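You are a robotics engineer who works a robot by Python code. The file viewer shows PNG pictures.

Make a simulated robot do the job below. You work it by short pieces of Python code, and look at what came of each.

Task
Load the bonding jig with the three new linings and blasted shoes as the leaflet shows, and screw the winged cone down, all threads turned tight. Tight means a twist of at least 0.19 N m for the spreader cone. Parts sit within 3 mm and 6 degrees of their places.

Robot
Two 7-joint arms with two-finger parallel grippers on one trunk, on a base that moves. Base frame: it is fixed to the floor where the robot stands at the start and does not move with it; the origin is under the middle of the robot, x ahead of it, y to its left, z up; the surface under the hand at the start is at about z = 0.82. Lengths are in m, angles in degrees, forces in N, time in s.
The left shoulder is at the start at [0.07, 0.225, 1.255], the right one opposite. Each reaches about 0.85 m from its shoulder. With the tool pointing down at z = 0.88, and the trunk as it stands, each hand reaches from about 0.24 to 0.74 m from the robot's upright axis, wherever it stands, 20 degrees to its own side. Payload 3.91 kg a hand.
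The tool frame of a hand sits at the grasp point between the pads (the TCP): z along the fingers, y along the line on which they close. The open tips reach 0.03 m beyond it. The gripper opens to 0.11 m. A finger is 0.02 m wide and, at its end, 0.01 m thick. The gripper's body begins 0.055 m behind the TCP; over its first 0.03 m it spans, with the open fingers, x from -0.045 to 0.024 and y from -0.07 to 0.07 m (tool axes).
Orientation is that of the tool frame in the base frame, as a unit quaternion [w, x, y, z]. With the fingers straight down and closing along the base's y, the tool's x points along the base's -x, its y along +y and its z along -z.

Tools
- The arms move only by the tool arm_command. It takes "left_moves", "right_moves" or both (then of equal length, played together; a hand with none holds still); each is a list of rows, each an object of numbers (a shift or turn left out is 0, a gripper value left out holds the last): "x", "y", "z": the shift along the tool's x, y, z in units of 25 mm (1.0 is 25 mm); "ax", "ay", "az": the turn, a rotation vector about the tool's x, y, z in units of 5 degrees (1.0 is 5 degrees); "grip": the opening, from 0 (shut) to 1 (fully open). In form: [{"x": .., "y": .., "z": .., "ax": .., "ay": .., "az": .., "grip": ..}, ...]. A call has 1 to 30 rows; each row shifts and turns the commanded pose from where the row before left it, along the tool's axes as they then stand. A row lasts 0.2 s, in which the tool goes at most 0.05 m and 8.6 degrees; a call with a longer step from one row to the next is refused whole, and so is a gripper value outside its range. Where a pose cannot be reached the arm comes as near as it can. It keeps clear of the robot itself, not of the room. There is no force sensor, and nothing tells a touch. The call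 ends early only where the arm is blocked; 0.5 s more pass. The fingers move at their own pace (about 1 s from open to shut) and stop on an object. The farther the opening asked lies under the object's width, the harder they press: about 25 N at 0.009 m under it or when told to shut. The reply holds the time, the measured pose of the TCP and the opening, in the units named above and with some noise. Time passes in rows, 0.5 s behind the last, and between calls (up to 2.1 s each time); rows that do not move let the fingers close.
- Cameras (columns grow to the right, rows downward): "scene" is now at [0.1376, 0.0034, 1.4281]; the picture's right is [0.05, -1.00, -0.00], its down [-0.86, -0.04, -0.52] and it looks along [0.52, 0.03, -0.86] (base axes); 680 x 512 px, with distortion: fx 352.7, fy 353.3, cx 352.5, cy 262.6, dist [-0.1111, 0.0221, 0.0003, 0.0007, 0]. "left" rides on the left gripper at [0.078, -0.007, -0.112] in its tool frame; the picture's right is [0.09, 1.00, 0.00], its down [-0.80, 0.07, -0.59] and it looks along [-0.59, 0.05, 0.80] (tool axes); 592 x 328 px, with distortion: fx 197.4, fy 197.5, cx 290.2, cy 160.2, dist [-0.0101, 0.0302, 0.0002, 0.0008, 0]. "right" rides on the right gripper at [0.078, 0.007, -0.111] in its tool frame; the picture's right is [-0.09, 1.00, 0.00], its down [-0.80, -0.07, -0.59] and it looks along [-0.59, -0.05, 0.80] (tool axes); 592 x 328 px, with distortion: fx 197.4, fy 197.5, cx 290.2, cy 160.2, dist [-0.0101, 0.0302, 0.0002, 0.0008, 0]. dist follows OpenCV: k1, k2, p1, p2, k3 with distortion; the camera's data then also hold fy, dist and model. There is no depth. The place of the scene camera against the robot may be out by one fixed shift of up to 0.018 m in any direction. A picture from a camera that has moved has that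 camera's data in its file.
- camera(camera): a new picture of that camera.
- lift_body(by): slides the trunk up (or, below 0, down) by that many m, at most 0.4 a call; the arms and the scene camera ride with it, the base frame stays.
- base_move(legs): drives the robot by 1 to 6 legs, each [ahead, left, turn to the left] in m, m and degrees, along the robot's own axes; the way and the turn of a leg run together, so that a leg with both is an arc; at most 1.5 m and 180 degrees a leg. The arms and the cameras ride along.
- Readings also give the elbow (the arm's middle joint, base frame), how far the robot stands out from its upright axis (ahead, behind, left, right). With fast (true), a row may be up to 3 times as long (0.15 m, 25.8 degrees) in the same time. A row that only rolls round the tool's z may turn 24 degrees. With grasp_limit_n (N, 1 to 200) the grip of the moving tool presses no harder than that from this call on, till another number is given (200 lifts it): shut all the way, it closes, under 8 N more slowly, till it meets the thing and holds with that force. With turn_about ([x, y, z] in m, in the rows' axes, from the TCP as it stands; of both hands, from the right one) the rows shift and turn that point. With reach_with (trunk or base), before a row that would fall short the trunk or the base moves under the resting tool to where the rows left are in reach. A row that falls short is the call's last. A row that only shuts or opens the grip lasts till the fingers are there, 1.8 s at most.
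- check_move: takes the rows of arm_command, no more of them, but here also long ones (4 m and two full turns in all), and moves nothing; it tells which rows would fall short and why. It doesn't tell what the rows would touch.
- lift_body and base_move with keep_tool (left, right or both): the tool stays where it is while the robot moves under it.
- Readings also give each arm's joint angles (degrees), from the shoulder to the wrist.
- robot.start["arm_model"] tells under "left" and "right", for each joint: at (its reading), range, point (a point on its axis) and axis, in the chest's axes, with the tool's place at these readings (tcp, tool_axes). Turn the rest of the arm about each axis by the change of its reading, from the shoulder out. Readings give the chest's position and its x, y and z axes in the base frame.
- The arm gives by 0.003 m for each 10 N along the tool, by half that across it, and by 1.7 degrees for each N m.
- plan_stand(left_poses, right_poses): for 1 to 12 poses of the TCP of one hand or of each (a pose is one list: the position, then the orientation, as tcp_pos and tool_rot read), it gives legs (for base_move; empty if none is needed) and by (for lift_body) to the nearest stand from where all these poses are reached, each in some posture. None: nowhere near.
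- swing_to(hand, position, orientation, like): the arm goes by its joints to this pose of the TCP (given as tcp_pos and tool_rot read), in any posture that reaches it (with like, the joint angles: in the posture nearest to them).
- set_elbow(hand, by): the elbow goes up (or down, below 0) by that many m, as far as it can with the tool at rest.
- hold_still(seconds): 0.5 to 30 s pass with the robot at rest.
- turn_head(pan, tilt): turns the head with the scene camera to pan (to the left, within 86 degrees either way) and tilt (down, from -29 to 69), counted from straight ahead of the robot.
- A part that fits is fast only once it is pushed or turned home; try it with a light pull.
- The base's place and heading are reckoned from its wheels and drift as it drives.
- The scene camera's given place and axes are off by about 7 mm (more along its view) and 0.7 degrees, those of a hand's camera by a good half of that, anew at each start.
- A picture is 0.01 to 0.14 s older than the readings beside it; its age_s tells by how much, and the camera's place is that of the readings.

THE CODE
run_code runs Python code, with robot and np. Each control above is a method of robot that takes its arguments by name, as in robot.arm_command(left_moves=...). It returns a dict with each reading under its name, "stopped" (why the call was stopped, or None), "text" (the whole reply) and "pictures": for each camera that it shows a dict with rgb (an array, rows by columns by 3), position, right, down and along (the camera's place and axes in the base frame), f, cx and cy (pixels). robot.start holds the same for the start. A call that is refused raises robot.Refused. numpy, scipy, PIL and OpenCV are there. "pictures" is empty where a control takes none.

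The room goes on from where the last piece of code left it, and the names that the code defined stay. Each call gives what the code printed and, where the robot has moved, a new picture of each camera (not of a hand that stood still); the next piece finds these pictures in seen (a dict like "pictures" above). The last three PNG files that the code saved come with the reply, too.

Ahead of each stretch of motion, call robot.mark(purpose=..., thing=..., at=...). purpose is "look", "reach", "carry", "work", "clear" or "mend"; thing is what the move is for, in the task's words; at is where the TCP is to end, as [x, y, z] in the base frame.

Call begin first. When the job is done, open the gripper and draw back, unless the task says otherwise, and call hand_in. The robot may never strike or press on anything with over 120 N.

Request:
begin()

```text
The code runs in /workdir/runs/start0.
t: 0.0
left_tcp_pos: [0.5064, 0.1177, 1.17]
left_tool_rot: [0.0, 0.001, 1.0, 0.0]
left_width: 0.1101
left_joint angles: [130.8, 22.6, -115.2, 89.1, -83.7, 37.0, 150.2]
left_elbow: [0.2892, 0.3233, 1.4339]
right_tcp_pos: [0.4621, -0.2181, 1.1288]
right_tool_rot: [-0.001, 0.0, 1.0, 0.0]
right_width: 0.1098
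right_joint angles: [-30.8, 146.2, 37.8, 110.2, -63.0, 39.0, 153.5]
right_elbow: [0.2174, -0.3813, 1.4663]
trunk travel left (down, up): [-0.75, 0.19]
robot x, y, heading: [0.0005, 0.0004, 0.1]
stands out: [0.558, 0.265, 0.399, 0.461]
chest position: [0.0062, 0.0003, 1.2544]
chest axes: [[1.0, 0.0, -0.0042], [0.0, 1.0, 0.0005], [0.0042, -0.0005, 1.0]]
head pan, tilt: [2.8, 58.7]
at 0 s; pictures: scene, right, left
```

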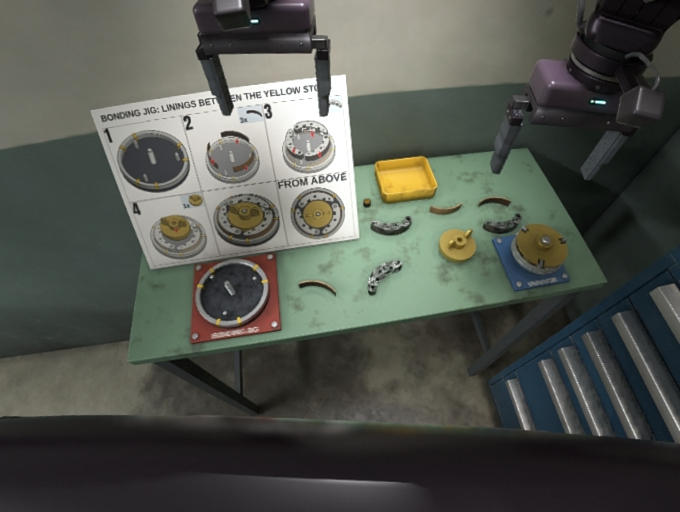

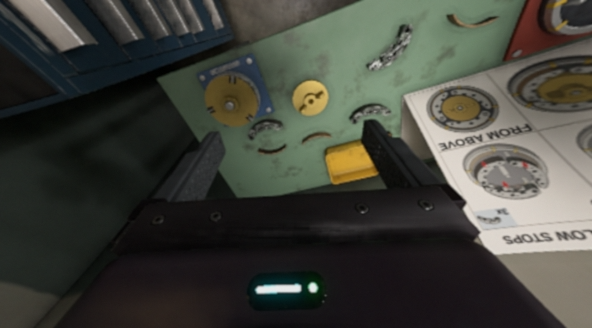

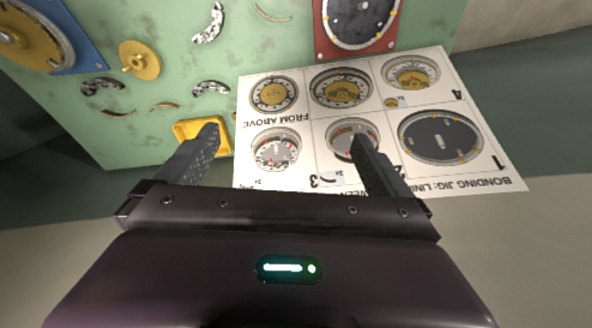

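```python
import numpy as np, cv2
from PIL import Image
print(robot.start.keys())
P=robot.start['pictures']
for k,v in P.items():
    print(k,{a:(b if a!='rgb' else b.shape) for a,b in v.items()})
print(robot.start['arm_model'])
def crop(img,x0,y0,x1,y1,s,name):
    c=img[y0:y1,x0:x1]
    c=cv2.resize(c,None,fx=s,fy=s,interpolation=cv2.INTER_CUBIC)
    Image.fromarray(c).save(name)
crop(P['scene']['rgb'],85,65,370,275,5,'a.png')
crop(P['scene']['rgb'],170,235,420,360,5,'b.png')
crop(P['scene']['rgb'],350,140,610,310,5,'c.png')
```

```text
dict_keys(['stopped', 'text', 't', 'left_tcp_pos', 'left_tool_rot', 'left_width', 'left_joint angles', 'left_elbow', 'right_tcp_pos', 'right_tool_rot', 'right_width', 'right_joint angles', 'right_elbow', 'trunk travel left (down, up)', 'robot x, y, heading', 'stands out', 'chest position', 'chest axes', 'head pan, tilt', 'pictures', 'arm_model'])
scene {'position': array([0.1376, 0.0034, 1.4281]), 'right': array([ 4.900e-02, -9.988e-01, -7.000e-04]), 'down': array([-0.8552, -0.0416, -0.5167]), 'along': array([ 0.516 ,  0.0259, -0.8562]), 'f': 352.7, 'cx': 352.5, 'cy': 262.6, 'fy': 353.3, 'dist': array([-0.1111,  0.0221,  0.0003,  0.0007,  0.    ]), 'model': 'radial', 'age_s': 0.022, 'rgb': (512, 680, 3)}
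right {'position': array([ 0.3843, -0.2128,  1.2408]), 'right': array([ 8.830e-02,  9.961e-01, -6.000e-04]), 'down': array([ 0.8021, -0.0707,  0.593 ]), 'along': array([ 0.5907, -0.0529, -0.8052]), 'f': 197.4, 'cx': 290.2, 'cy': 160.2, 'fy': 197.5, 'dist': array([-0.0101,  0.0302,  0.0002,  0.0008,  0.    ]), 'model': 'radial', 'age_s': 0.021, 'rgb': (328, 592, 3)}
left {'position': array([0.4279, 0.1106, 1.2824]), 'right': array([-8.810e-02,  9.961e-01,  5.000e-04]), 'down': array([0.8017, 0.0706, 0.5936]), 'along': array([ 0.5912,  0.0526, -0.8048]), 'f': 197.4, 'cx': 290.2, 'cy': 160.2, 'fy': 197.5, 'dist': array([-0.0101,  0.0302,  0.0002,  0.0008,  0.    ]), 'model': 'radial', 'age_s': 0.044, 'rgb': (328, 592, 3)}
{'left': {'at': [130.8, 22.61, -115.15, 89.14, -83.73, 37.03, 150.18], 'range': [[-66.0, 170.0], [-23.0, 147.0], [-147.0, 147.0], [2.0, 144.0], [-84.0, 84.0], [-115.0, 115.0], [-172.0, 172.0]], 'point': [[0.0648, 0.1556, 0.0004], [0.0648, 0.2256, 0.0004], [0.1275, 0.2602, 0.0549], [0.2845, 0.3243, 0.1803], [0.4555, 0.0957, 0.1689], [0.4952, 0.1181, 0.1093], [0.4956, 0.1181, 0.0543]], 'axis': [[0.0, -1.0, 0.0005], [-0.6566, 0.0003, 0.7542], [-0.6963, -0.3847, -0.606], [0.4711, 0.392, -0.7902], [-0.6881, -0.3971, -0.6073], [-0.4971, 0.8677, -0.0041], [-0.0075, 0.0004, 1.0]], 'slides': [False, False, False, False, False, False, False], 'tcp': [0.4966, 0.118, -0.0807], 'tool_axes': [[-1.0, 0.0001, -0.0075], [0.0001, 1.0, -0.0004], [0.0075, -0.0004, -1.0]]}, 'right': {'at': [-30.81, 146.21, 37.84, 110.17, -63.01, 39.02, 153.54], 'range': [[-66.0, 170.0], [-23.0, 147.0], [-147.0, 147.0], [2.0, 144.0], [-84.0, 84.0], [-115.0, 115.0], [-172.0, 172.0]], 'point': [[0.0648, -0.1544, 0.0005], [0.0648, -0.2244, 0.0006], [0.1028, -0.2744, 0.065], [0.2087, -0.381, 0.2132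], [0.4093, -0.1969, 0.1266], [0.4519, -0.218, 0.0686], [0.4523, -0.218, 0.0136]], 'axis': [[0.0, -1.0, 0.0005], [-0.861, 0.0002, 0.5086], [0.4226, -0.5558, 0.7158], [-0.3048, 0.6566, 0.6899], [0.691, -0.346, 0.6347], [0.4457, 0.8952, 0.0028], [0.007, -0.0004, -1.0]], 'slides': [False, False, False, False, False, False, False], 'tcp': [0.4533, -0.218, -0.1214], 'tool_axes': [[-1.0, 0.0001, -0.007], [0.0001, 1.0, -0.0004], [0.007, -0.0004, -1.0]]}}
at 0 s; pictures: a.png, b.png, c.png
```

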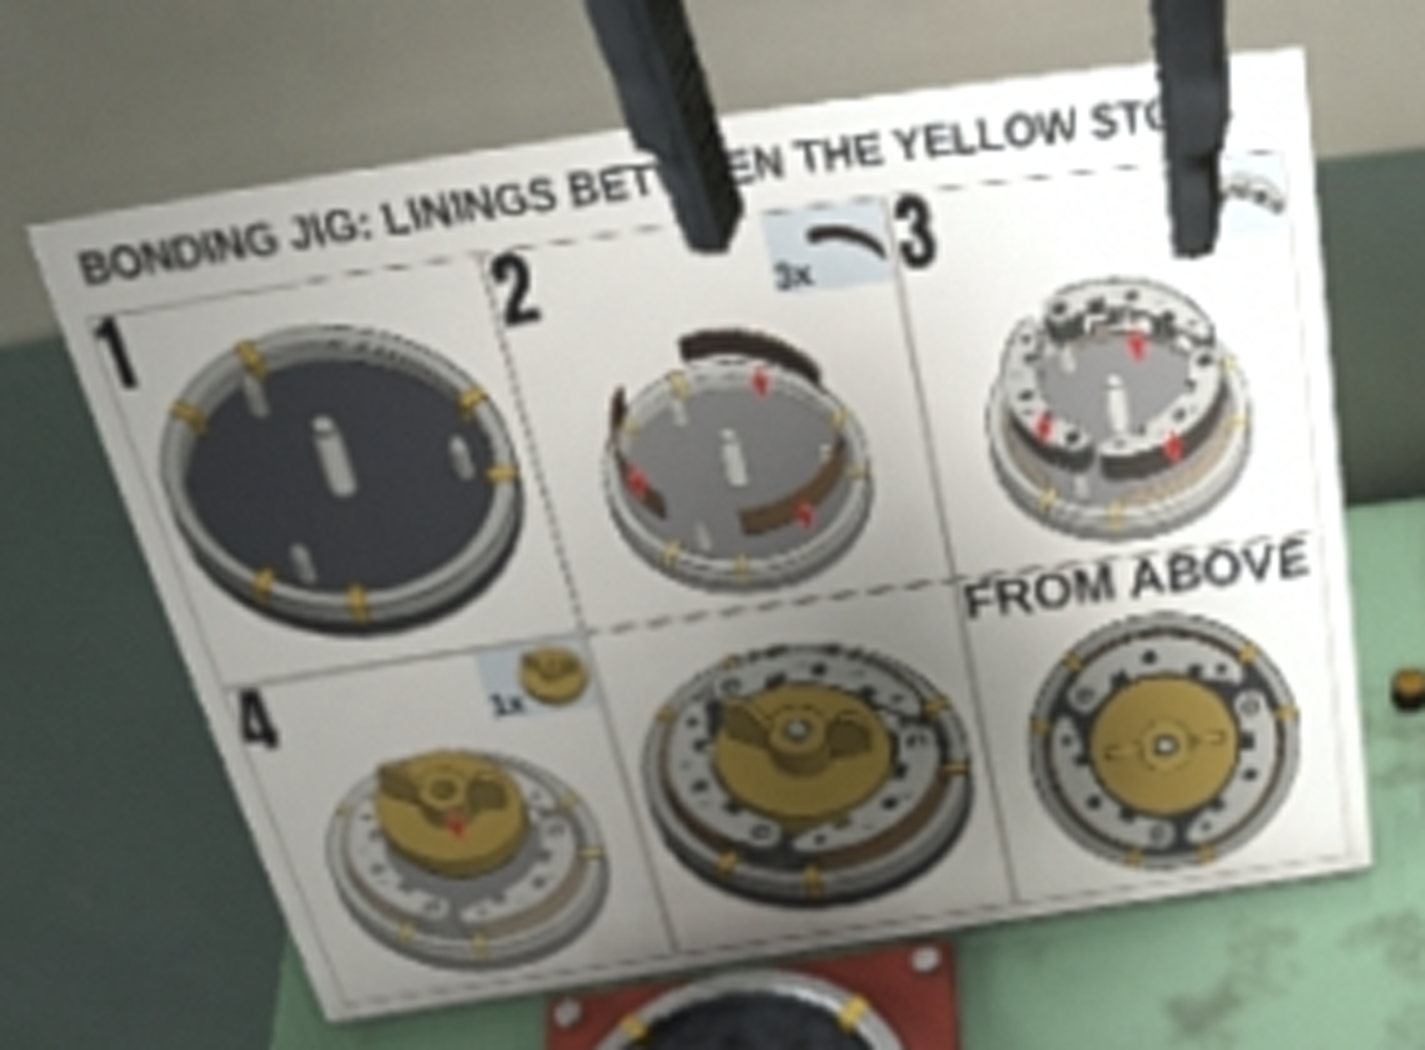

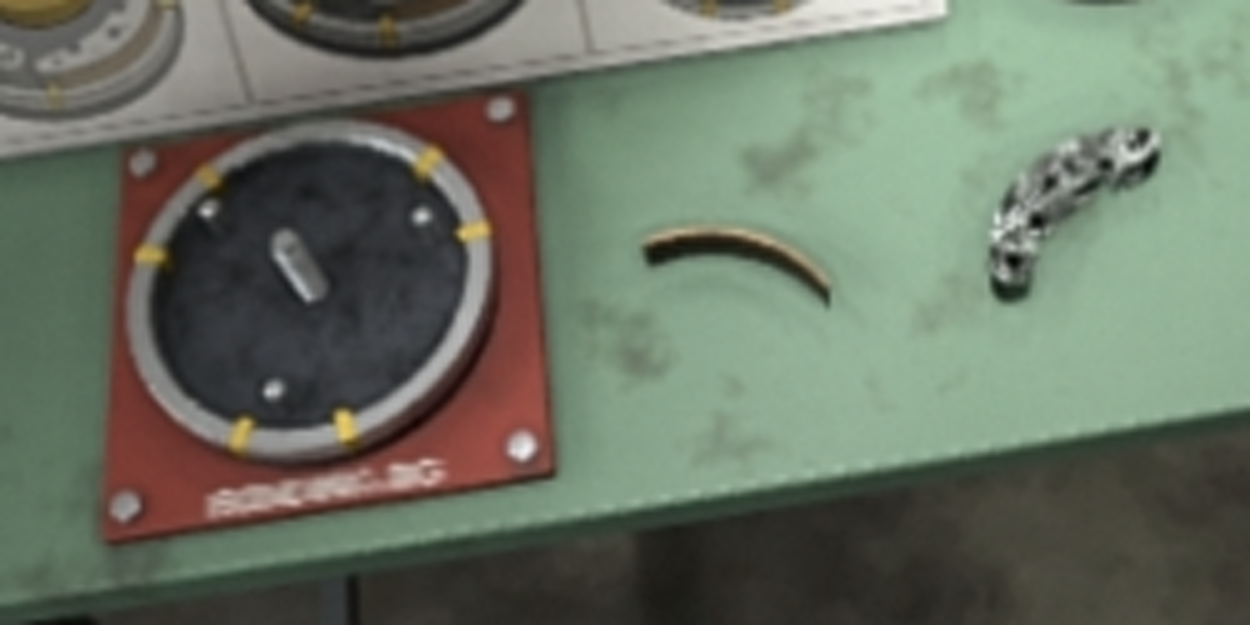

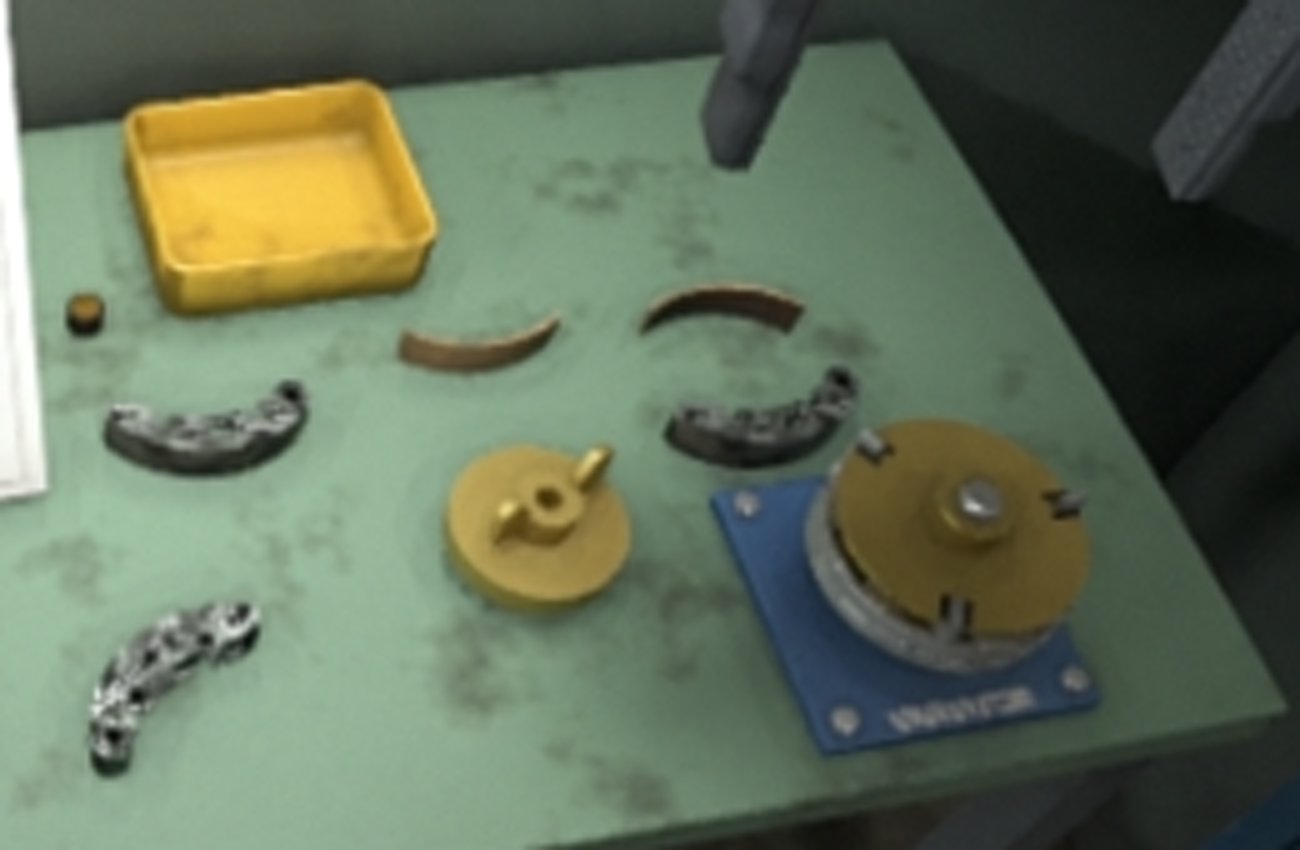

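```python
from scipy.spatial.transform import Rotation as Rot
from scipy.optimize import least_squares
def Kof(c): return np.array([[c['f'],0,c['cx']],[0,c['fy'],c['cy']],[0,0,1.]])
def Rc(c):
    M=np.stack([c['right'],c['down'],c['along']],1)
    u,s,vt=np.linalg.svd(M); return u@vt
def proj(c,X):
    X=np.atleast_2d(np.asarray(X,float))
    p=(X-c['position'])@Rc(c)
    x=p[:,0]/p[:,2];y=p[:,1]/p[:,2]
    k1,k2,p1,p2,k3=c['dist']; r2=x*x+y*y
    d=1+k1*r2+k2*r2*r2+k3*r2**3
    xd=x*d+2*p1*x*y+p2*(r2+2*x*x); yd=y*d+p1*(r2+2*y*y)+2*p2*x*y
    return np.stack([c['f']*xd+c['cx'],c['fy']*yd+c['cy']],1)
def ray(c,uv):
    uv=np.atleast_2d(np.asarray(uv,float))
    n=cv2.undistortPointsIter(uv.reshape(-1,1,2),Kof(c),np.asarray(c['dist'],float),None,None,(3,50,1e-10)).reshape(-1,2)
    d=np.c_[n,np.ones(len(n))]@Rc(c).T
    return d/np.linalg.norm(d,axis=1,keepdims=True)
def hit(c,uv,z):
    d=ray(c,uv); t=(z-c['position'][2])/d[:,2]
    return c['position']+d*t[:,None]
def tri(obs):
    A=np.zeros((3,3));b=np.zeros(3)
    for c,uv in obs:
        d=ray(c,uv)[0]; M=np.eye(3)-np.outer(d,d);A+=M;b+=M@c['position']
    X=np.linalg.solve(A,b)
    return X,[np.round(proj(c,X)[0]-np.array(uv),2) for c,uv in obs]
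def grab(cam,n=8):
    acc=None
    for i in range(n):
        c=robot.camera(camera=cam)['pictures'][cam]
        acc=c['rgb'].astype(np.float32) if acc is None else acc+c['rgb']
        if i==0: L=[]
        L.append(c)
    c=dict(c); c['rgbf']=acc/n; c['rgb']=np.clip(acc/n+.5,0,255).astype(np.uint8)
    for k in ('position','right','down','along'):
        c[k]=np.mean([l[k] for l in L],0)
    c['spread']=np.std([l['position'] for l in L],0)
    return c
def top(c,x0,x1,y0,y1,z,res,name=None,grid=0.01):
    # picture up = +x, picture left = +y
    xs=np.arange(x1,x0,-res); ys=np.arange(y1,y0,-res)
    X,Y=np.meshgrid(xs,ys,indexing='ij')
    uv=proj(c,np.c_[X.ravel(),Y.ravel(),np.full(X.size,z)]).astype(np.float32)
    im=cv2.remap(c['rgb'],uv[:,0].reshape(X.shape),uv[:,1].reshape(X.shape),cv2.INTER_CUBIC)
    if grid:
        for x in np.arange(np.ceil(x0/grid)*grid,x1,grid):
            r=int(round((x1-x)/res)); cv2.line(im,(0,r),(8,r),(255,0,0),1); cv2.putText(im,'%.0f'%(x*1000),(10,r+4),0,0.35,(255,255,0),1)
        for y in np.arange(np.ceil(y0/grid)*grid,y1,grid):
            r=int(round((y1-y)/res)); cv2.line(im,(r,0),(r,8),(255,0,0),1); cv2.putText(im,'%.0f'%(y*1000),(r-12,20),0,0.35,(255,255,0),1)
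    if name: Image.fromarray(im).save(name)
    return im
S0=grab('scene',12); L0=grab('left',12); R0=grab('right',12)
print(S0['spread'],L0['spread'],S0['position'],L0['position'],R0['position'])
top(S0,0.25,0.75,-0.55,0.45,0.82,0.0007,'a.png',0.05)
crop(L0['rgb'],225,30,535,200,5,'b.png')
crop(R0['rgb'],390,40,592,260,5,'c.png')
print(robot.camera(camera='scene')['text'])
```

```text
[2.77555756e-17 0.00000000e+00 4.44089210e-16] [1.11022302e-16 1.38777878e-17 2.22044605e-16] [0.1376 0.0034 1.4281] [0.4279 0.1106 1.2824] [ 0.3843 -0.2128  1.2408]
taken
at 0 s; pictures: a.png, b.png, c.png
```

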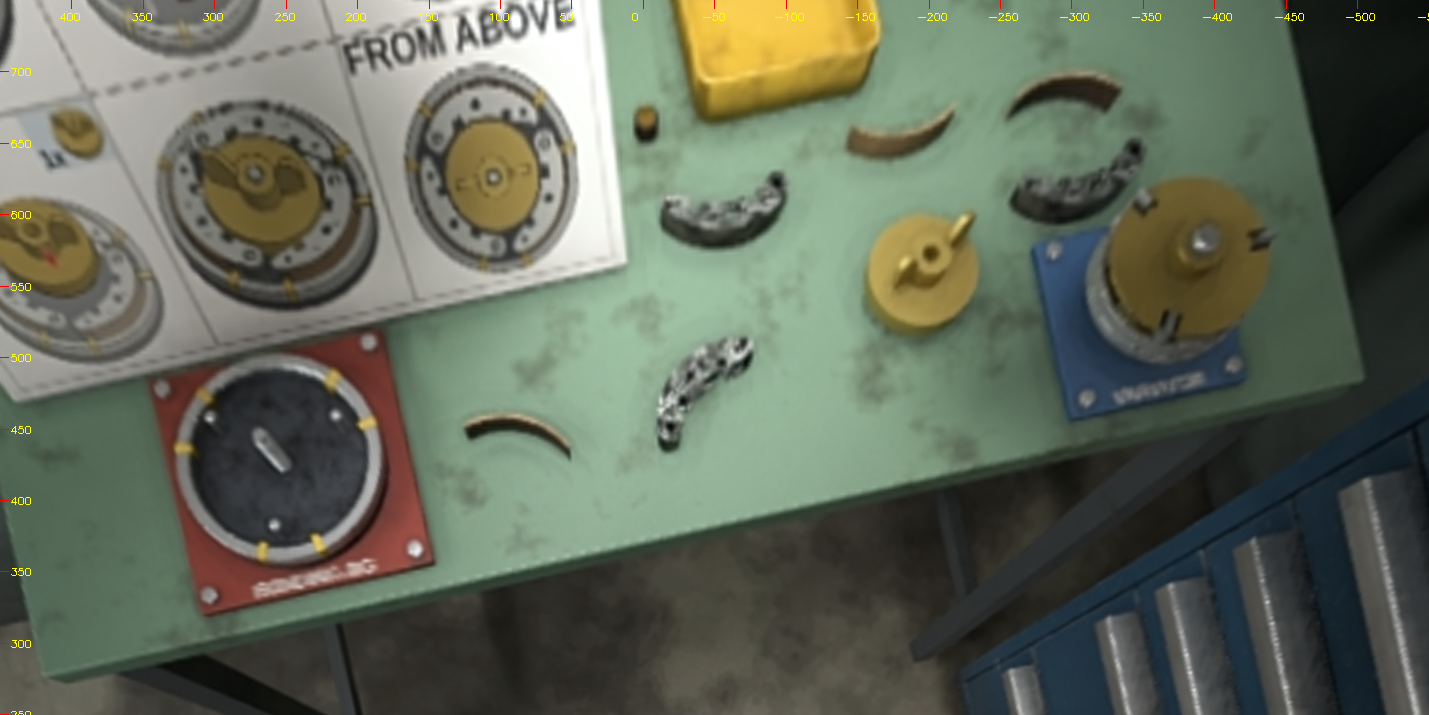

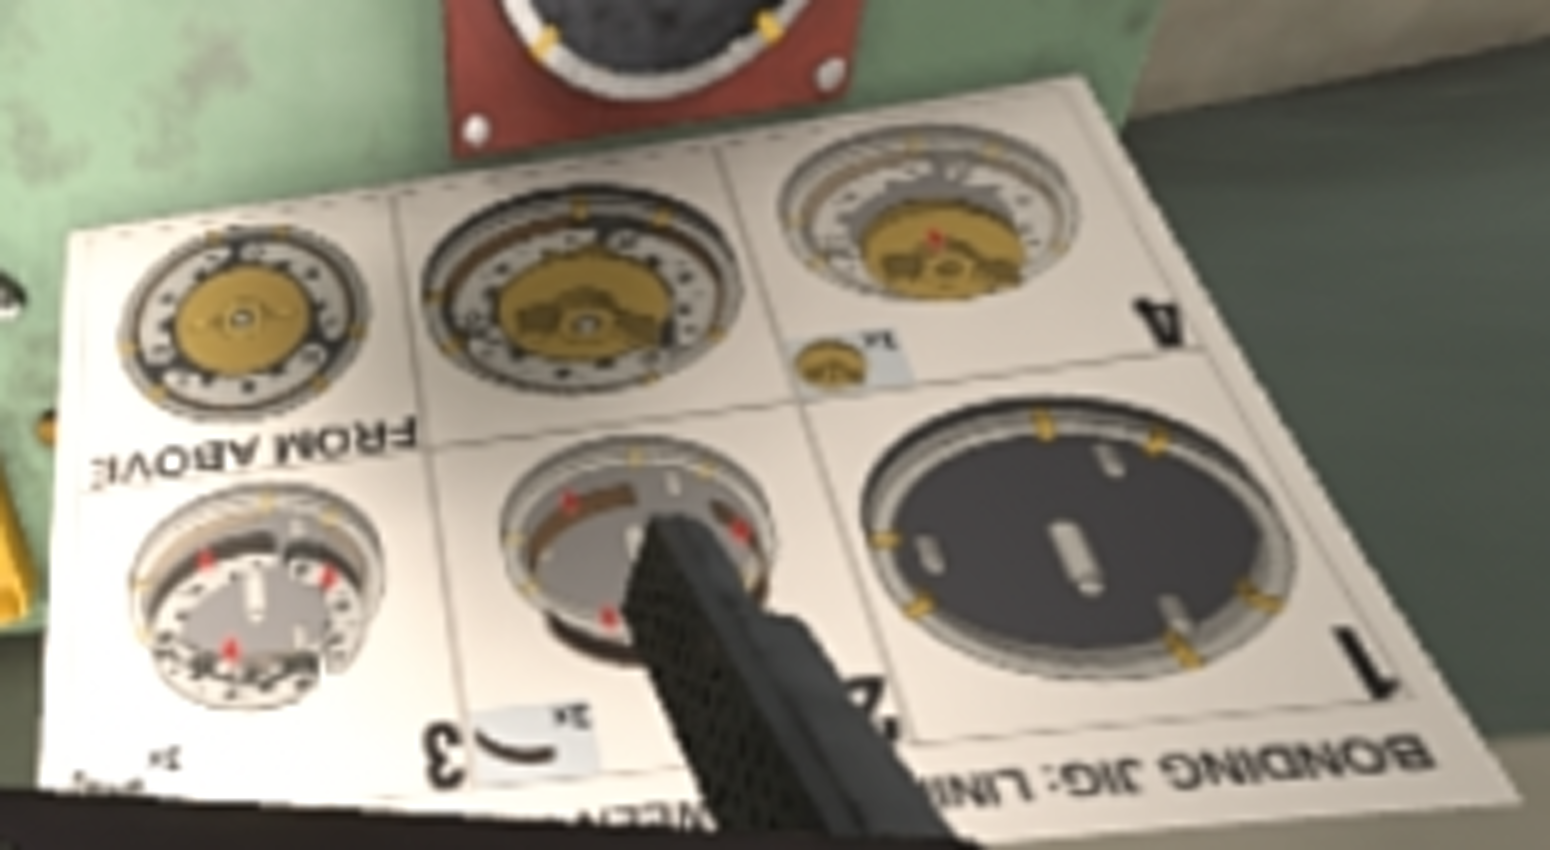

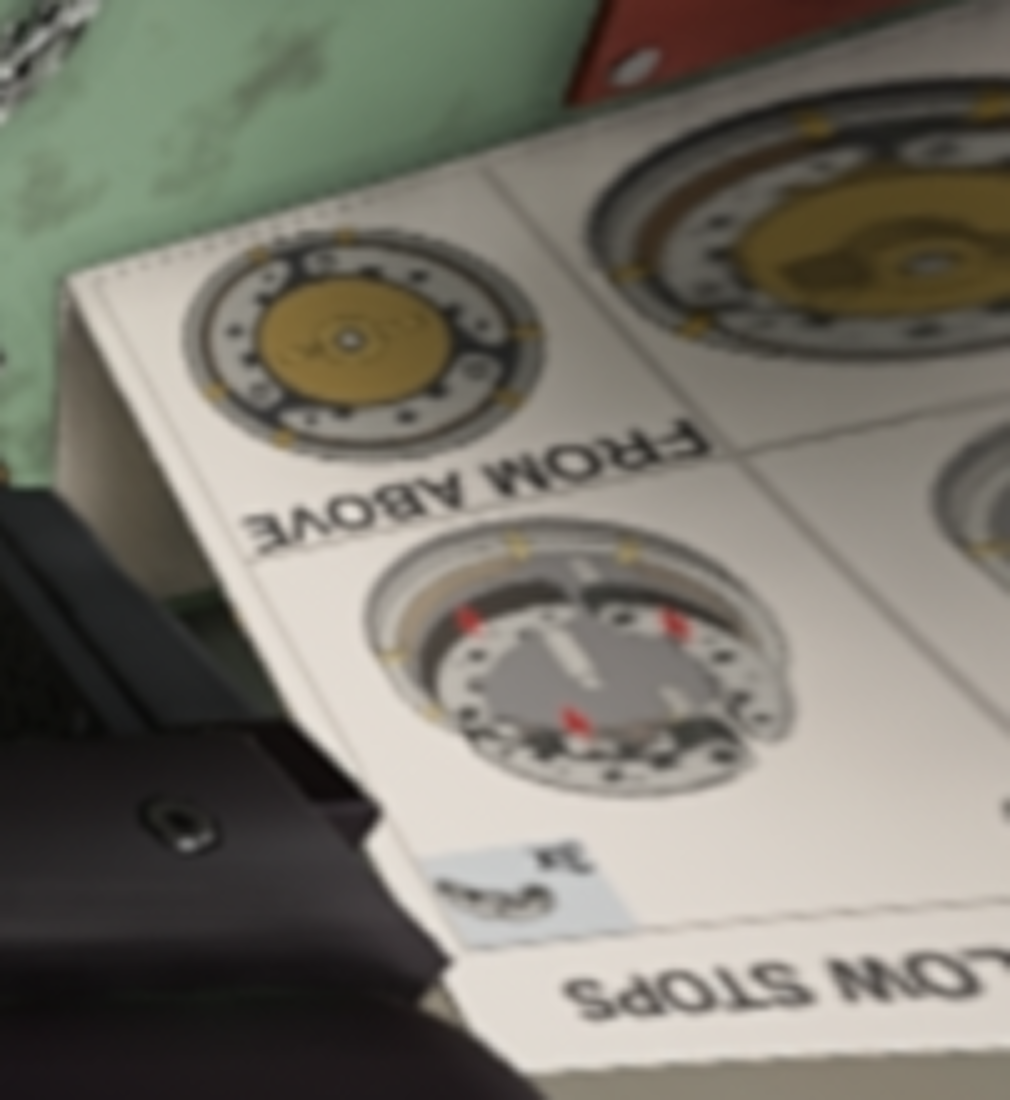

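```python
def uc(x0,y0,s,u,v): return (x0+(u+.5)/s-.5,y0+(v+.5)/s-.5)
sa=lambda u,v: uc(85,65,5,u,v); la=lambda u,v: uc(225,30,5,u,v); ra=lambda u,v: uc(390,40,5,u,v); sb=lambda u,v: uc(170,235,5,u,v)
print('BR',tri([(S0,sa(1370,863)),(L0,la(68,232)),(R0,ra(68,275))]))
print('BL',tri([(S0,sa(328,1020)),(L0,la(1083,75))]))
print('TL',tri([(S0,sa(27,227)),(L0,la(1522,800))]))
print('bolt far right',tri([(S0,sb(501,108)),(L0,la(477,128)),(R0,ra(636,67))]))
print('bolt far left',tri([(S0,sb(141,160)),(L0,la(830,73))]))
print('stop',tri([(S0,sb(429,162)),(L0,la(543,42))]))
print('stop',tri([(S0,sb(208,177)),(L0,la(770,24))]))
crop(L0['rgb'],0,0,240,170,6,'a.png')
crop(R0['rgb'],180,0,520,200,5,'b.png')
crop(L0['rgb'],240,0,420,70,8,'c.png')
```

```text
BR (array([0.54219138, 0.00893073, 0.84051506]), [array([1.18, 4.25]), array([-0.59,  0.26]), array([2.22, 3.66])])
BL (array([0.45117577, 0.40780313, 0.85006573]), [array([4.56, 1.01]), array([5.62, 0.02])])
TL (array([0.59387588, 0.44514231, 1.09790967]), [array([5.69, 6.33]), array([12.18,  7.81])])
bolt far right (array([0.48769924, 0.17723717, 0.84412056]), [array([2.86, 3.89]), array([0.94, 0.38]), array([3.29, 3.38])])
bolt far left (array([0.45529107, 0.30628417, 0.86220091]), [array([3.98, 0.29]), array([ 4.43, -0.37])])
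stop (array([0.4532617 , 0.19299382, 0.8759257 ]), [array([ 2.38, -0.31]), array([ 2.52, -0.59])])
stop (array([0.44181096, 0.27218215, 0.8763774 ]), [array([3.48, 0.1 ]), array([ 3.92, -0.5 ])])
at 0 s; pictures: a.png, b.png, c.png
```

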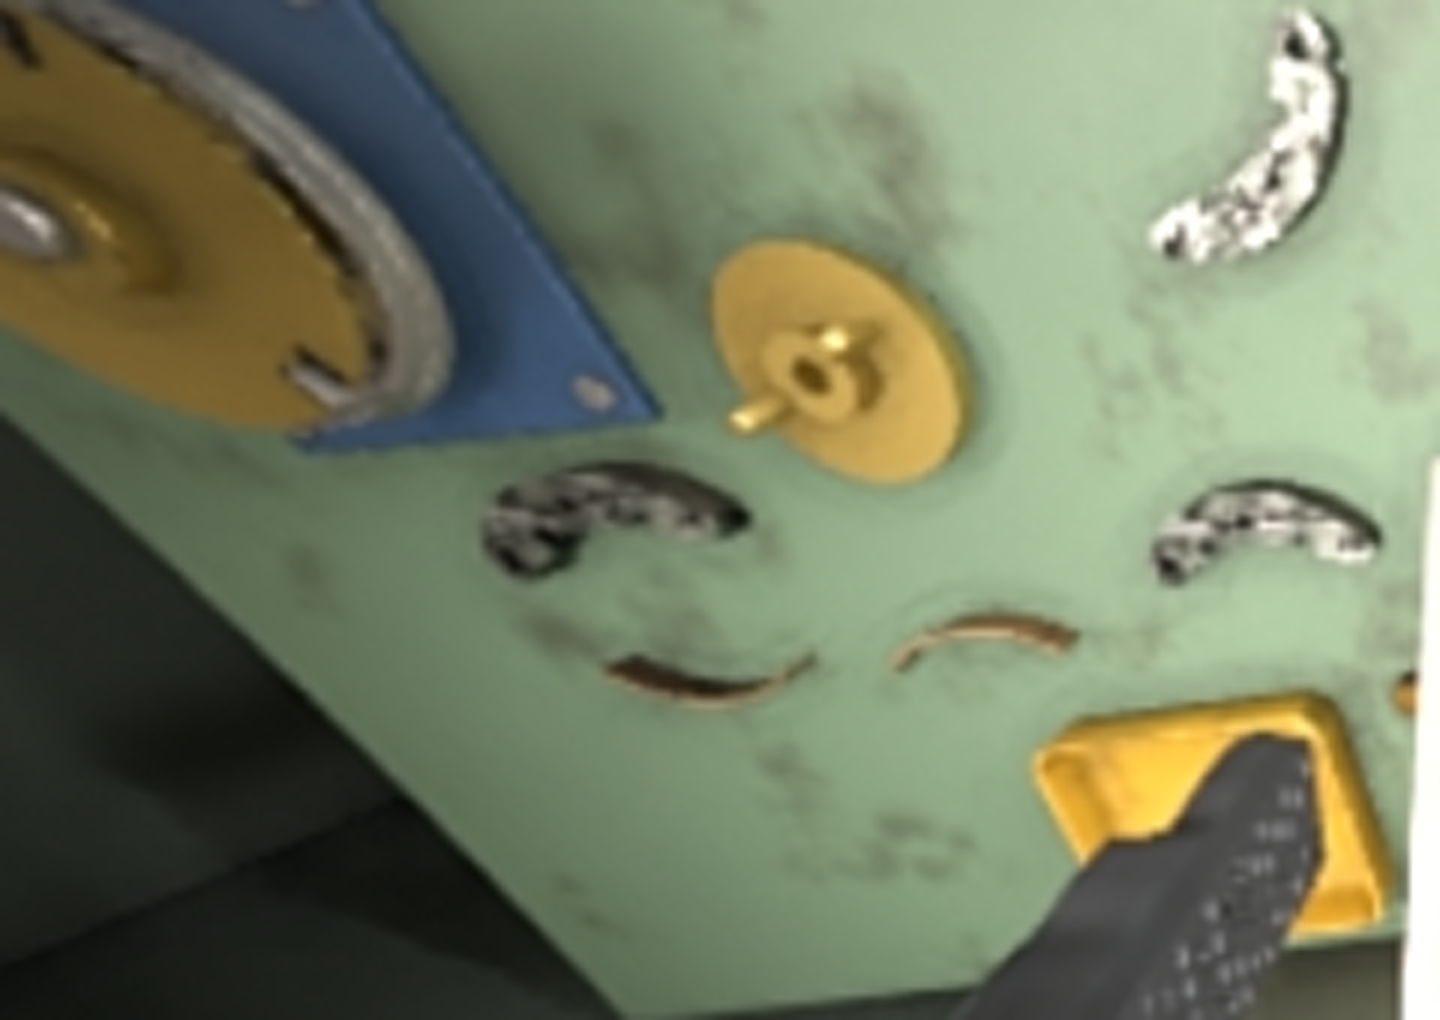

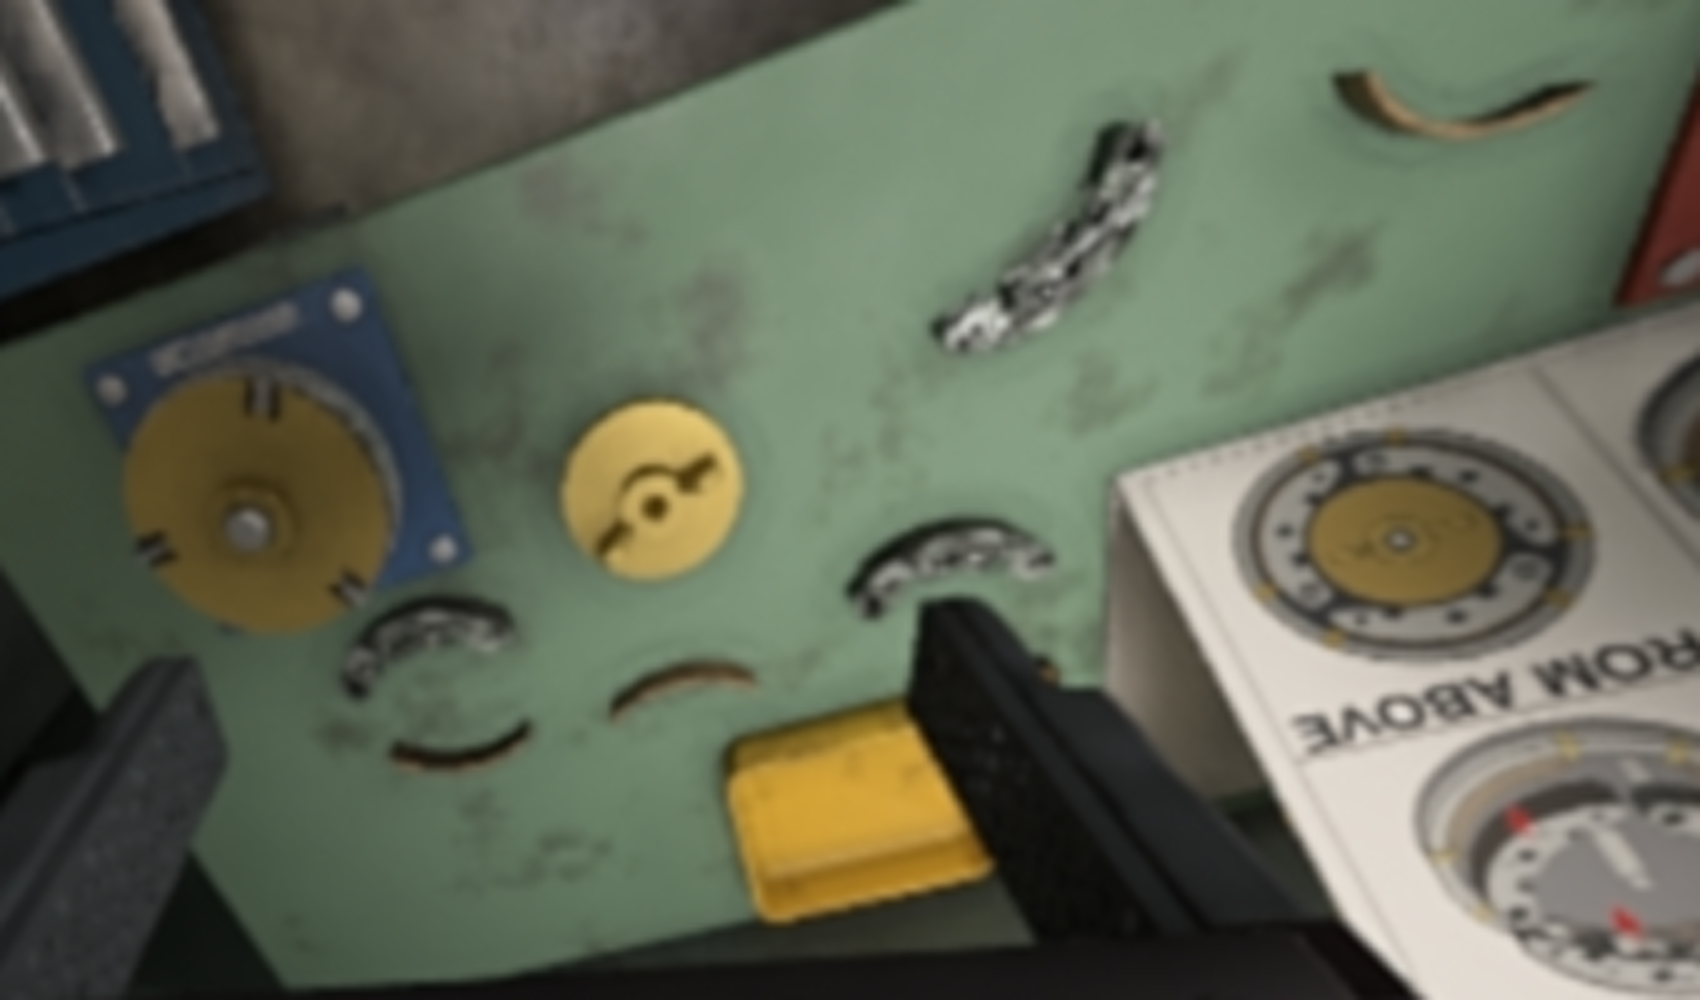

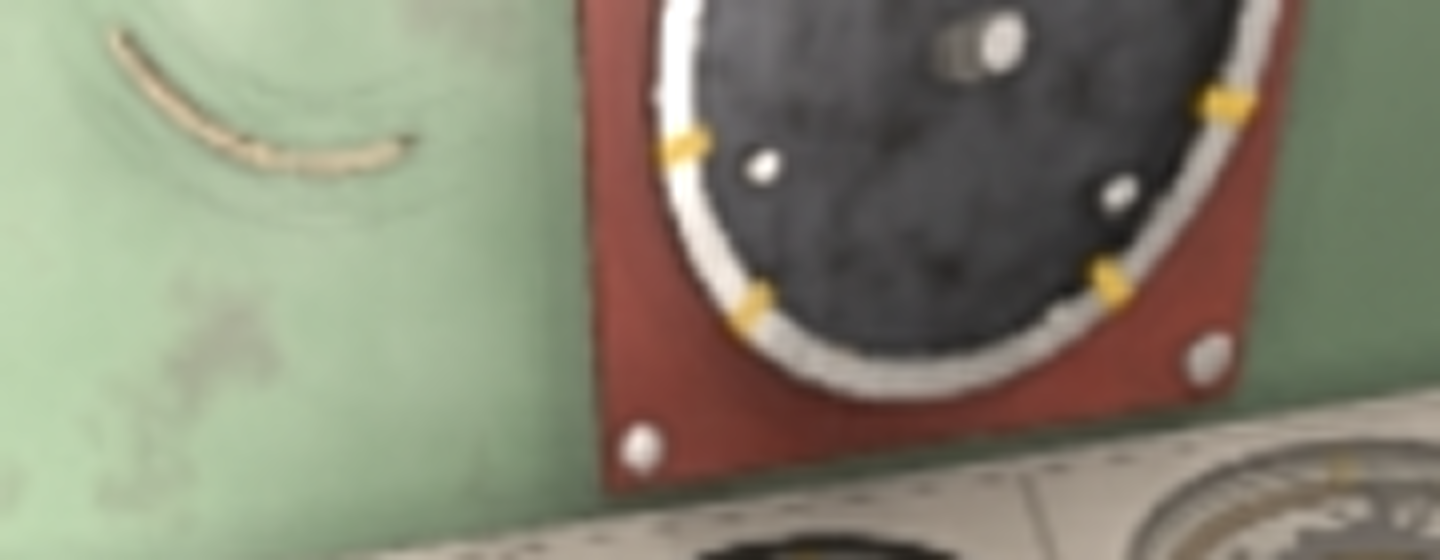

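```python
def Rdown(psi):  # psi: heading of tool x in base frame (deg), fingers down
    a=np.radians(psi); x=np.array([np.cos(a),np.sin(a),0]); z=np.array([0,0,-1.]); return np.stack([x,np.cross(z,x),z],1)
def q_of(R):
    q=Rot.from_matrix(R).as_quat(); return [float(q[3]),float(q[0]),float(q[1]),float(q[2])]
def R_of(q): return Rot.from_quat([q[1],q[2],q[3],q[0]]).as_matrix()
def pose(p,psi): return [float(v) for v in p]+q_of(Rdown(psi))
J=np.array([0.415,0.243])
def slot(a,r,z): return [J[0]+r*np.cos(np.radians(a)),J[1]+r*np.sin(np.radians(a)),z]
picks=[pose([0.455,0.085,0.86],258),pose([0.645,-0.18,0.86],286),pose([0.68,-0.29,0.86],281),pose([0.48,-0.035,0.86],140),pose([0.59,-0.055,0.86],282),pose([0.60,-0.30,0.86],292),pose([0.55,-0.19,0.88],200)]
places=[pose(slot(8,.055,.88),98),pose(slot(128,.055,.88),218),pose(slot(248,.055,.88),338),pose(slot(0,0,.97),180)]
try:
    r=robot.plan_stand(right_poses=picks+places); print(r['text'])
    r=robot.plan_stand(left_poses=picks+places); print(r['text'])
except Exception as e: print(e)
AM=robot.start['arm_model']
def fk(side,q):
    m=AM[side]; T=np.eye(4); pts=[]
    for i in range(7):
        ax=np.array(m['axis'][i]);ax=ax/np.linalg.norm(ax);p=np.array(m['point'][i])
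        pts.append(T[:3,:3]@p+T[:3,3])
        Ri=Rot.from_rotvec(ax*np.radians(q[i]-m['at'][i])).as_matrix()
        Ti=np.eye(4);Ti[:3,:3]=Ri;Ti[:3,3]=p-Ri@p
        T=T@Ti
    return T[:3,:3]@np.array(m['tcp'])+T[:3,3],T[:3,:3]@np.array(m['tool_axes']).T,np.array(pts)
def ik(side,p,R,chest,head,q0,w=1e-4):
    Rb=Rot.from_euler('z',head,degrees=True).as_matrix()
    pl=Rb.T@(np.array(p)-chest);Rl=Rb.T@R
    rg=np.array(AM[side]['range'])
    def f(q):
        a,b,_=fk(side,q); return np.r_[(a-pl)*10,Rot.from_matrix(b@Rl.T).as_rotvec(),w*(q-q0)]
    s=least_squares(f,np.clip(q0,rg[:,0]+.1,rg[:,1]-.1),bounds=(rg[:,0],rg[:,1]))
    e=f(s.x); return s.x,np.linalg.norm(e[:3])/10,np.degrees(np.linalg.norm(e[3:6])),Rb@fk(side,s.x)[2][3]+chest
for chest,head in (([0.006,0,1.254],0),([0.006,0,1.13],0),([0.075,0.016,1.20],13),([0.075,0.016,1.13],13)):
    print(chest,head)
    for ps in picks+places:
        q,e,ea,el=ik('right',ps[:3],R_of(ps[3:]),np.array(chest),head,np.array([0,110,30,80,-50,40,0.]))
        print(np.round(ps[:3],2),np.round(q),round(e,3),round(ea,1),np.round(el,2))
```

```text
legs: [[0.15, 0.075, 0.0], [0.0, 0.0, 15.0]]
by: 0.1
legs: [[0.225, -0.225, 0.0]]
by: 0.0
[0.006, 0, 1.254] 0
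[0.46 0.08 0.86] [-66. 147.  39. 120. -11.  -2.  90.] 0.138 38.3 [ 0.31 -0.38  1.35]
[ 0.64 -0.18  0.86] [-66. 147.  27.  92. -13.   6.  46.] 0.076 29.0 [ 0.31 -0.38  1.34]
[ 0.68 -0.29  0.86] [-66. 147.  19.  83. -11.  10.  47.] 0.07 27.3 [ 0.31 -0.38  1.34]
[ 0.48 -0.04  0.86] [ 58.  20. -69.  79. -84. -26. 172.] 0.007 11.4 [ 0.32 -0.31  1.11]
[ 0.59 -0.06  0.86] [-66. 147.  34. 103. -12.   2.  56.] 0.099 33.3 [ 0.31 -0.38  1.35]
[ 0.6  -0.3   0.86] [ 66.  29. -62.  42. -84. -25. -16.] 0.0 0.0 [ 0.32 -0.36  1.15]
[ 0.55 -0.19  0.88] [-66. 147.  31.  97. -27.  10. 133.] 0.023 16.6 [ 0.31 -0.38  1.34]
[0.47 0.25 0.88] [ -66.  147.   48.  122.   -7.   -2. -105.] 0.249 49.0 [ 0.31 -0.38  1.35]
[0.38 0.29 0.88] [-66. 147.  50. 128.  -7.  -3. 139.] 0.265 49.9 [ 0.31 -0.38  1.35]
[0.39 0.19 0.88] [-66. 147.  46. 127.  -9.  -3.  16.] 0.192 45.1 [ 0.31 -0.38  1.35]
[0.42 0.24 0.97] [-66. 147.  55. 125. -10.  -2. 172.] 0.185 52.4 [ 0.31 -0.37  1.35]
[0.006, 0, 1.13] 0
[0.46 0.08 0.86] [-66. 147.  55. 118. -23.   2.  97.] 0.067 39.2 [ 0.31 -0.37  1.23]
[ 0.64 -0.18  0.86] [-66. 147.  46.  83. -39.  18.  40.] 0.021 21.7 [ 0.31 -0.38  1.22]
[ 0.68 -0.29  0.86] [-66. 147.  37.  71. -38.  25.  36.] 0.018 19.2 [ 0.31 -0.38  1.22]
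[ 0.48 -0.04  0.86] [-66. 147.  56. 107. -43.  15. 172.] 0.026 40.0 [ 0.31 -0.37  1.23]
[ 0.59 -0.06  0.86] [-66. 147.  51.  98. -32.  10.  57.] 0.035 29.5 [ 0.31 -0.37  1.23]
[ 0.6  -0.3   0.86] [-66. 147.  42.  74. -58.  28.  19.] 0.003 3.7 [ 0.31 -0.38  1.22]
[ 0.55 -0.19  0.88] [-66. 147.  55.  89. -65.  20. 125.] 0.003 4.1 [ 0.31 -0.37  1.23]
[0.47 0.25 0.88] [ -66.  147.   58.  120.  -11.   -0. -100.] 0.184 54.2 [ 0.31 -0.37  1.23]
[0.38 0.29 0.88] [-66. 147.  60. 127. -10.  -1. 146.] 0.202 55.4 [ 0.31 -0.37  1.23]
[0.39 0.19 0.88] [-66. 147.  58. 126. -15.  -0.  23.] 0.124 49.3 [ 0.31 -0.37  1.23]
[0.42 0.24 0.97] [-66. 147.  68. 123. -15.   1. 172.] 0.132 58.8 [ 0.31 -0.37  1.23]
[0.075, 0.016, 1.2] 13
[0.46 0.08 0.86] [-66. 147.  44. 123. -28.  -1. 107.] 0.035 24.7 [ 0.46 -0.28  1.29]
[ 0.64 -0.18  0.86] [-64. 141.  32.  90. -49.  20.  45.] 0.0 0.0 [ 0.45 -0.32  1.29]
[ 0.68 -0.29  0.86] [ 74.  57. -80.  66. -84.  -6.  10.] 0.0 0.0 [ 0.41 -0.38  1.16]
[ 0.48 -0.04  0.86] [ 18.  47. -29. 122. -84. -33. 172.] 0.013 25.9 [ 0.32 -0.38  1.01]
[ 0.59 -0.06  0.86] [-66. 147.  41. 102. -47.  12.  67.] 0.005 5.1 [ 0.46 -0.28  1.29]
[ 0.6  -0.3   0.86] [-52. 123.  19.  97. -51.  15.  24.] 0.0 0.0 [ 0.38 -0.4   1.29]
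[ 0.55 -0.19  0.88] [ 79.  67. -88. 109. -84.  -6. 125.] 0.0 0.0 [ 0.38 -0.42  1.18]
[0.47 0.25 0.88] [-66. 147.  49. 121. -13.  -1. -92.] 0.128 43.9 [ 0.46 -0.28  1.3 ]
[0.38 0.29 0.88] [-66. 147.  51. 129. -11.  -2. 153.] 0.16 46.9 [ 0.46 -0.28  1.3 ]
[0.39 0.19 0.88] [-66. 147.  48. 129. -17.  -2.  32.] 0.089 39.0 [ 0.46 -0.28  1.3 ]
[0.42 0.24 0.97] [-66. 147.  59. 126. -18.  -1. 172.] 0.076 51.4 [ 0.46 -0.28  1.3 ]
[0.075, 0.016, 1.13] 13
[0.46 0.08 0.86] [-66. 147.  60. 123. -47.   6. 114.] 0.017 18.5 [ 0.46 -0.28  1.23]
[ 0.64 -0.18  0.86] [-54. 140.  31.  94. -55.  25.  44.] 0.0 0.0 [ 0.43 -0.32  1.26]
[ 0.68 -0.29  0.86] [-54. 134.  25.  80. -57.  30.  31.] 0.0 0.0 [ 0.42 -0.35  1.24]
[ 0.48 -0.04  0.86] [ 40.  58. -40. 124. -84.  -9. 172.] 0.017 33.9 [ 0.36 -0.4   1.01]
[ 0.59 -0.06  0.86] [-62. 147.  50. 101. -62.  18.  65.] 0.0 0.0 [ 0.45 -0.28  1.24]
[ 0.6  -0.3   0.86] [-38. 122.  16. 101. -60.  20.  22.] 0.0 0.0 [ 0.36 -0.41  1.25]
[ 0.55 -0.19  0.88] [-42. 126.  31. 116. -64.  16. 135.] 0.0 0.0 [ 0.37 -0.39  1.26]
[0.47 0.25 0.88] [-66. 147.  57. 120. -19.   1. -88.] 0.092 45.3 [ 0.46 -0.28  1.23]
[0.38 0.29 0.88] [-66. 147.  59. 128. -15.  -0. 158.] 0.124 49.2 [ 0.46 -0.28  1.23]
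[0.39 0.19 0.88] [-66. 147.  60. 128. -27.   2.  39.] 0.056 38.2 [ 0.46 -0.28  1.23]
[0.42 0.24 0.97] [-66. 147.  70. 123. -28.   4. 172.] 0.054 53.5 [ 0.46 -0.28  1.23]
at 0 s; pictures: scene
```

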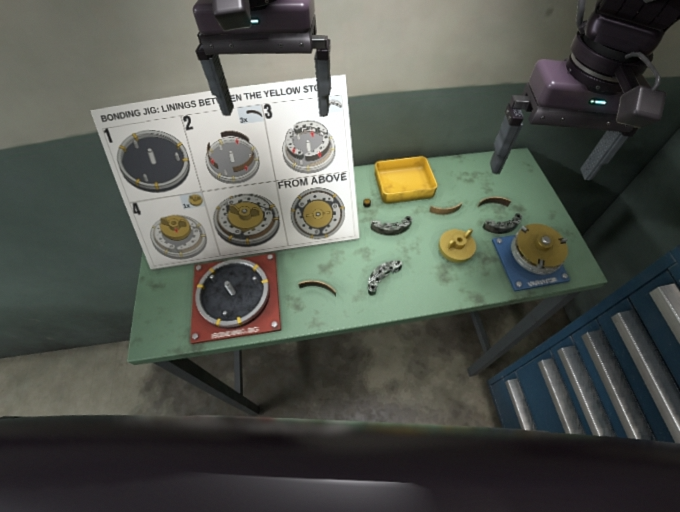

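```python
import time
def rotm(ax,a):
    x,y,z=ax;c=np.cos(a);s=np.sin(a);C=1-c
    return np.stack([np.stack([c+x*x*C,x*y*C-z*s,x*z*C+y*s],-1),np.stack([y*x*C+z*s,c+y*y*C,y*z*C-x*s],-1),np.stack([z*x*C-y*s,z*y*C+x*s,c+z*z*C],-1)],-2)
def fkb(side,Q):
    m=AM[side];N=len(Q);R=np.tile(np.eye(3),(N,1,1));t=np.zeros((N,3));Ps=[];As=[]
    for i in range(7):
        ax=np.array(m['axis'][i]);ax=ax/np.linalg.norm(ax);p=np.array(m['point'][i])
        Ps.append(R@p+t);As.append(R@ax)
        Ri=rotm(ax,np.radians(Q[:,i]-m['at'][i])); ti=p-Ri@p
        t=t+np.einsum('nij,nj->ni',R,ti);R=R@Ri
    return R@np.array(m['tcp'])+t,R@np.array(m['tool_axes']).T,np.stack(Ps,1),np.stack(As,1)
rng=np.random.default_rng(0)
def ikall(side,pl,N=150,it=60,marg=0):
    rg=np.array(AM[side]['range'])+np.array([marg,-marg]);Q=rng.uniform(rg[:,0],rg[:,1],(N,7));Q[:,6]=0
    for k in range(it):
        p,R,Ps,As=fkb(side,Q)
        e=np.c_[(pl-p)*4,np.cross(R[:,:,2],[0,0,-1.])]
        Jv=np.cross(As,p[:,None]-Ps)*4; z=R[:,:,2]
        Jw=As-np.einsum('nij,nj->ni',As,z)[:,:,None]*z[:,None]
        Jm=np.concatenate([Jv,Jw],2).transpose(0,2,1)
        for rep in range(2):
            dq=np.einsum('nji,nj->ni',Jm,np.linalg.solve(Jm@Jm.transpose(0,2,1)+1e-3*np.eye(6),e[:,:,None])[:,:,0])
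            blk=((Q<=rg[:,0]+1e-6)&(dq<0))|((Q>=rg[:,1]-1e-6)&(dq>0))
            Jm=Jm*(~blk)[:,None,:]
        dq=np.degrees(dq);dq*=np.minimum(1,25/np.abs(dq).max(1,keepdims=True).clip(1e-9))
        Q=np.clip(Q+dq,rg[:,0],rg[:,1])
    p,R,Ps,As=fkb(side,Q)
    ok=(np.linalg.norm(pl-p,axis=1)<5e-4)&(R[:,2,2]<-0.9999)
    psi=np.degrees(np.arctan2(R[:,1,0],R[:,0,0]))
    mg=np.minimum(Q-np.array(AM[side]['range'])[:,0],np.array(AM[side]['range'])[:,1]-Q)[:,:6].min(1)
    return Q[ok],Ps[ok,3],psi[ok],mg[ok]
for side in ('left','right'):
  for dz in (-0.39,-0.28):
    print(side,dz,' rows x, cols y (chest frame); best joint margin: A = q1>50 branch / B = other')
    ys=np.arange(0.4,-0.45,-0.1); print('    ',np.round(ys,1))
    for x in (0.65,0.55,0.45,0.35,0.25):
        s=''
        for y in ys:
            Q,E,ps,mg=ikall(side,np.array([x,y,dz]),N=80,it=40)
            a=Q[:,0]>50
            s+=' %3s/%-3s'%(int(mg[a].max()) if a.any() else '-',int(mg[~a].max()) if (~a).any() else '-')
        print(x,s)
```

```text
left -0.39  rows x, cols y (chest frame); best joint margin: A = q1>50 branch / B = other
     [ 0.4  0.3  0.2  0.1  0.  -0.1 -0.2 -0.3 -0.4]
0.65   28/-    28/25   27/24   18/15    5/-     -/-     -/-     -/-     -/-  
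0.55   19/13   23/11   23/10   23/11   19/10    0/1     -/-     -/-     -/-  
0.45   17/7    21/6    21/6    20/6    21/8    12/7     -/-     -/-     -/-  
0.35   19/19   15/8    19/6    19/5    21/5    12/7     -/0     -/-     -/-  
0.25   18/17    9/9     7/7    13/10   23/6    11/5     -/7     -/-     -/-  
left -0.28  rows x, cols y (chest frame); best joint margin: A = q1>50 branch / B = other
     [ 0.4  0.3  0.2  0.1  0.  -0.1 -0.2 -0.3 -0.4]
0.65   18/-    11/7     9/6    11/-     8/-     -/-     -/-     -/-     -/-  
0.55   17/5    16/2    18/-    16/-    19/0     0/-     -/-     -/-     -/-  
0.45   12/21    8/14   12/3    21/-    24/-    12/-     -/-     -/-     -/-  
0.35   13/22    3/14   13/9    18/-    24/-    15/-     -/-     -/-     -/-  
0.25    6/7     -/-     -/-     1/-    14/-    13/-     -/-     -/-     -/-  
right -0.39  rows x, cols y (chest frame); best joint margin: A = q1>50 branch / B = other
     [ 0.4  0.3  0.2  0.1  0.  -0.1 -0.2 -0.3 -0.4]
0.65    -/-     -/-     -/-     -/-     6/-    18/14   27/24   25/23   28/-  
0.55    -/-     -/-     -/-     2/1    19/10   21/11   22/10   19/11   21/13 
0.45    -/-     -/-     -/-    12/7    24/8    19/6    23/6    15/6    20/7  
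0.35    -/-     -/-     -/1    15/7    19/5    14/6    19/6    17/10   19/18 
0.25    -/-     -/-     -/7    11/5    20/6    13/10    8/6     9/10   18/17 
right -0.28  rows x, cols y (chest frame); best joint margin: A = q1>50 branch / B = other
     [ 0.4  0.3  0.2  0.1  0.  -0.1 -0.2 -0.3 -0.4]
0.65    -/-     -/-     -/-     -/-     8/-    11/-    13/6    13/7    18/-  
0.55    -/-     -/-     -/-     1/-    19/0    18/-    18/-    16/1    15/6  
0.45    -/-     -/-     -/-    13/-    24/-    18/-    11/5    14/14    9/21 
0.35    -/-     -/-     -/-    16/-    26/-    15/-    10/10    5/14   13/22 
0.25    -/-     -/-     -/-    11/-    13/-     1/-     -/-     -/-     7/7
at 0 s; pictures: none, as the robot has not moved
```

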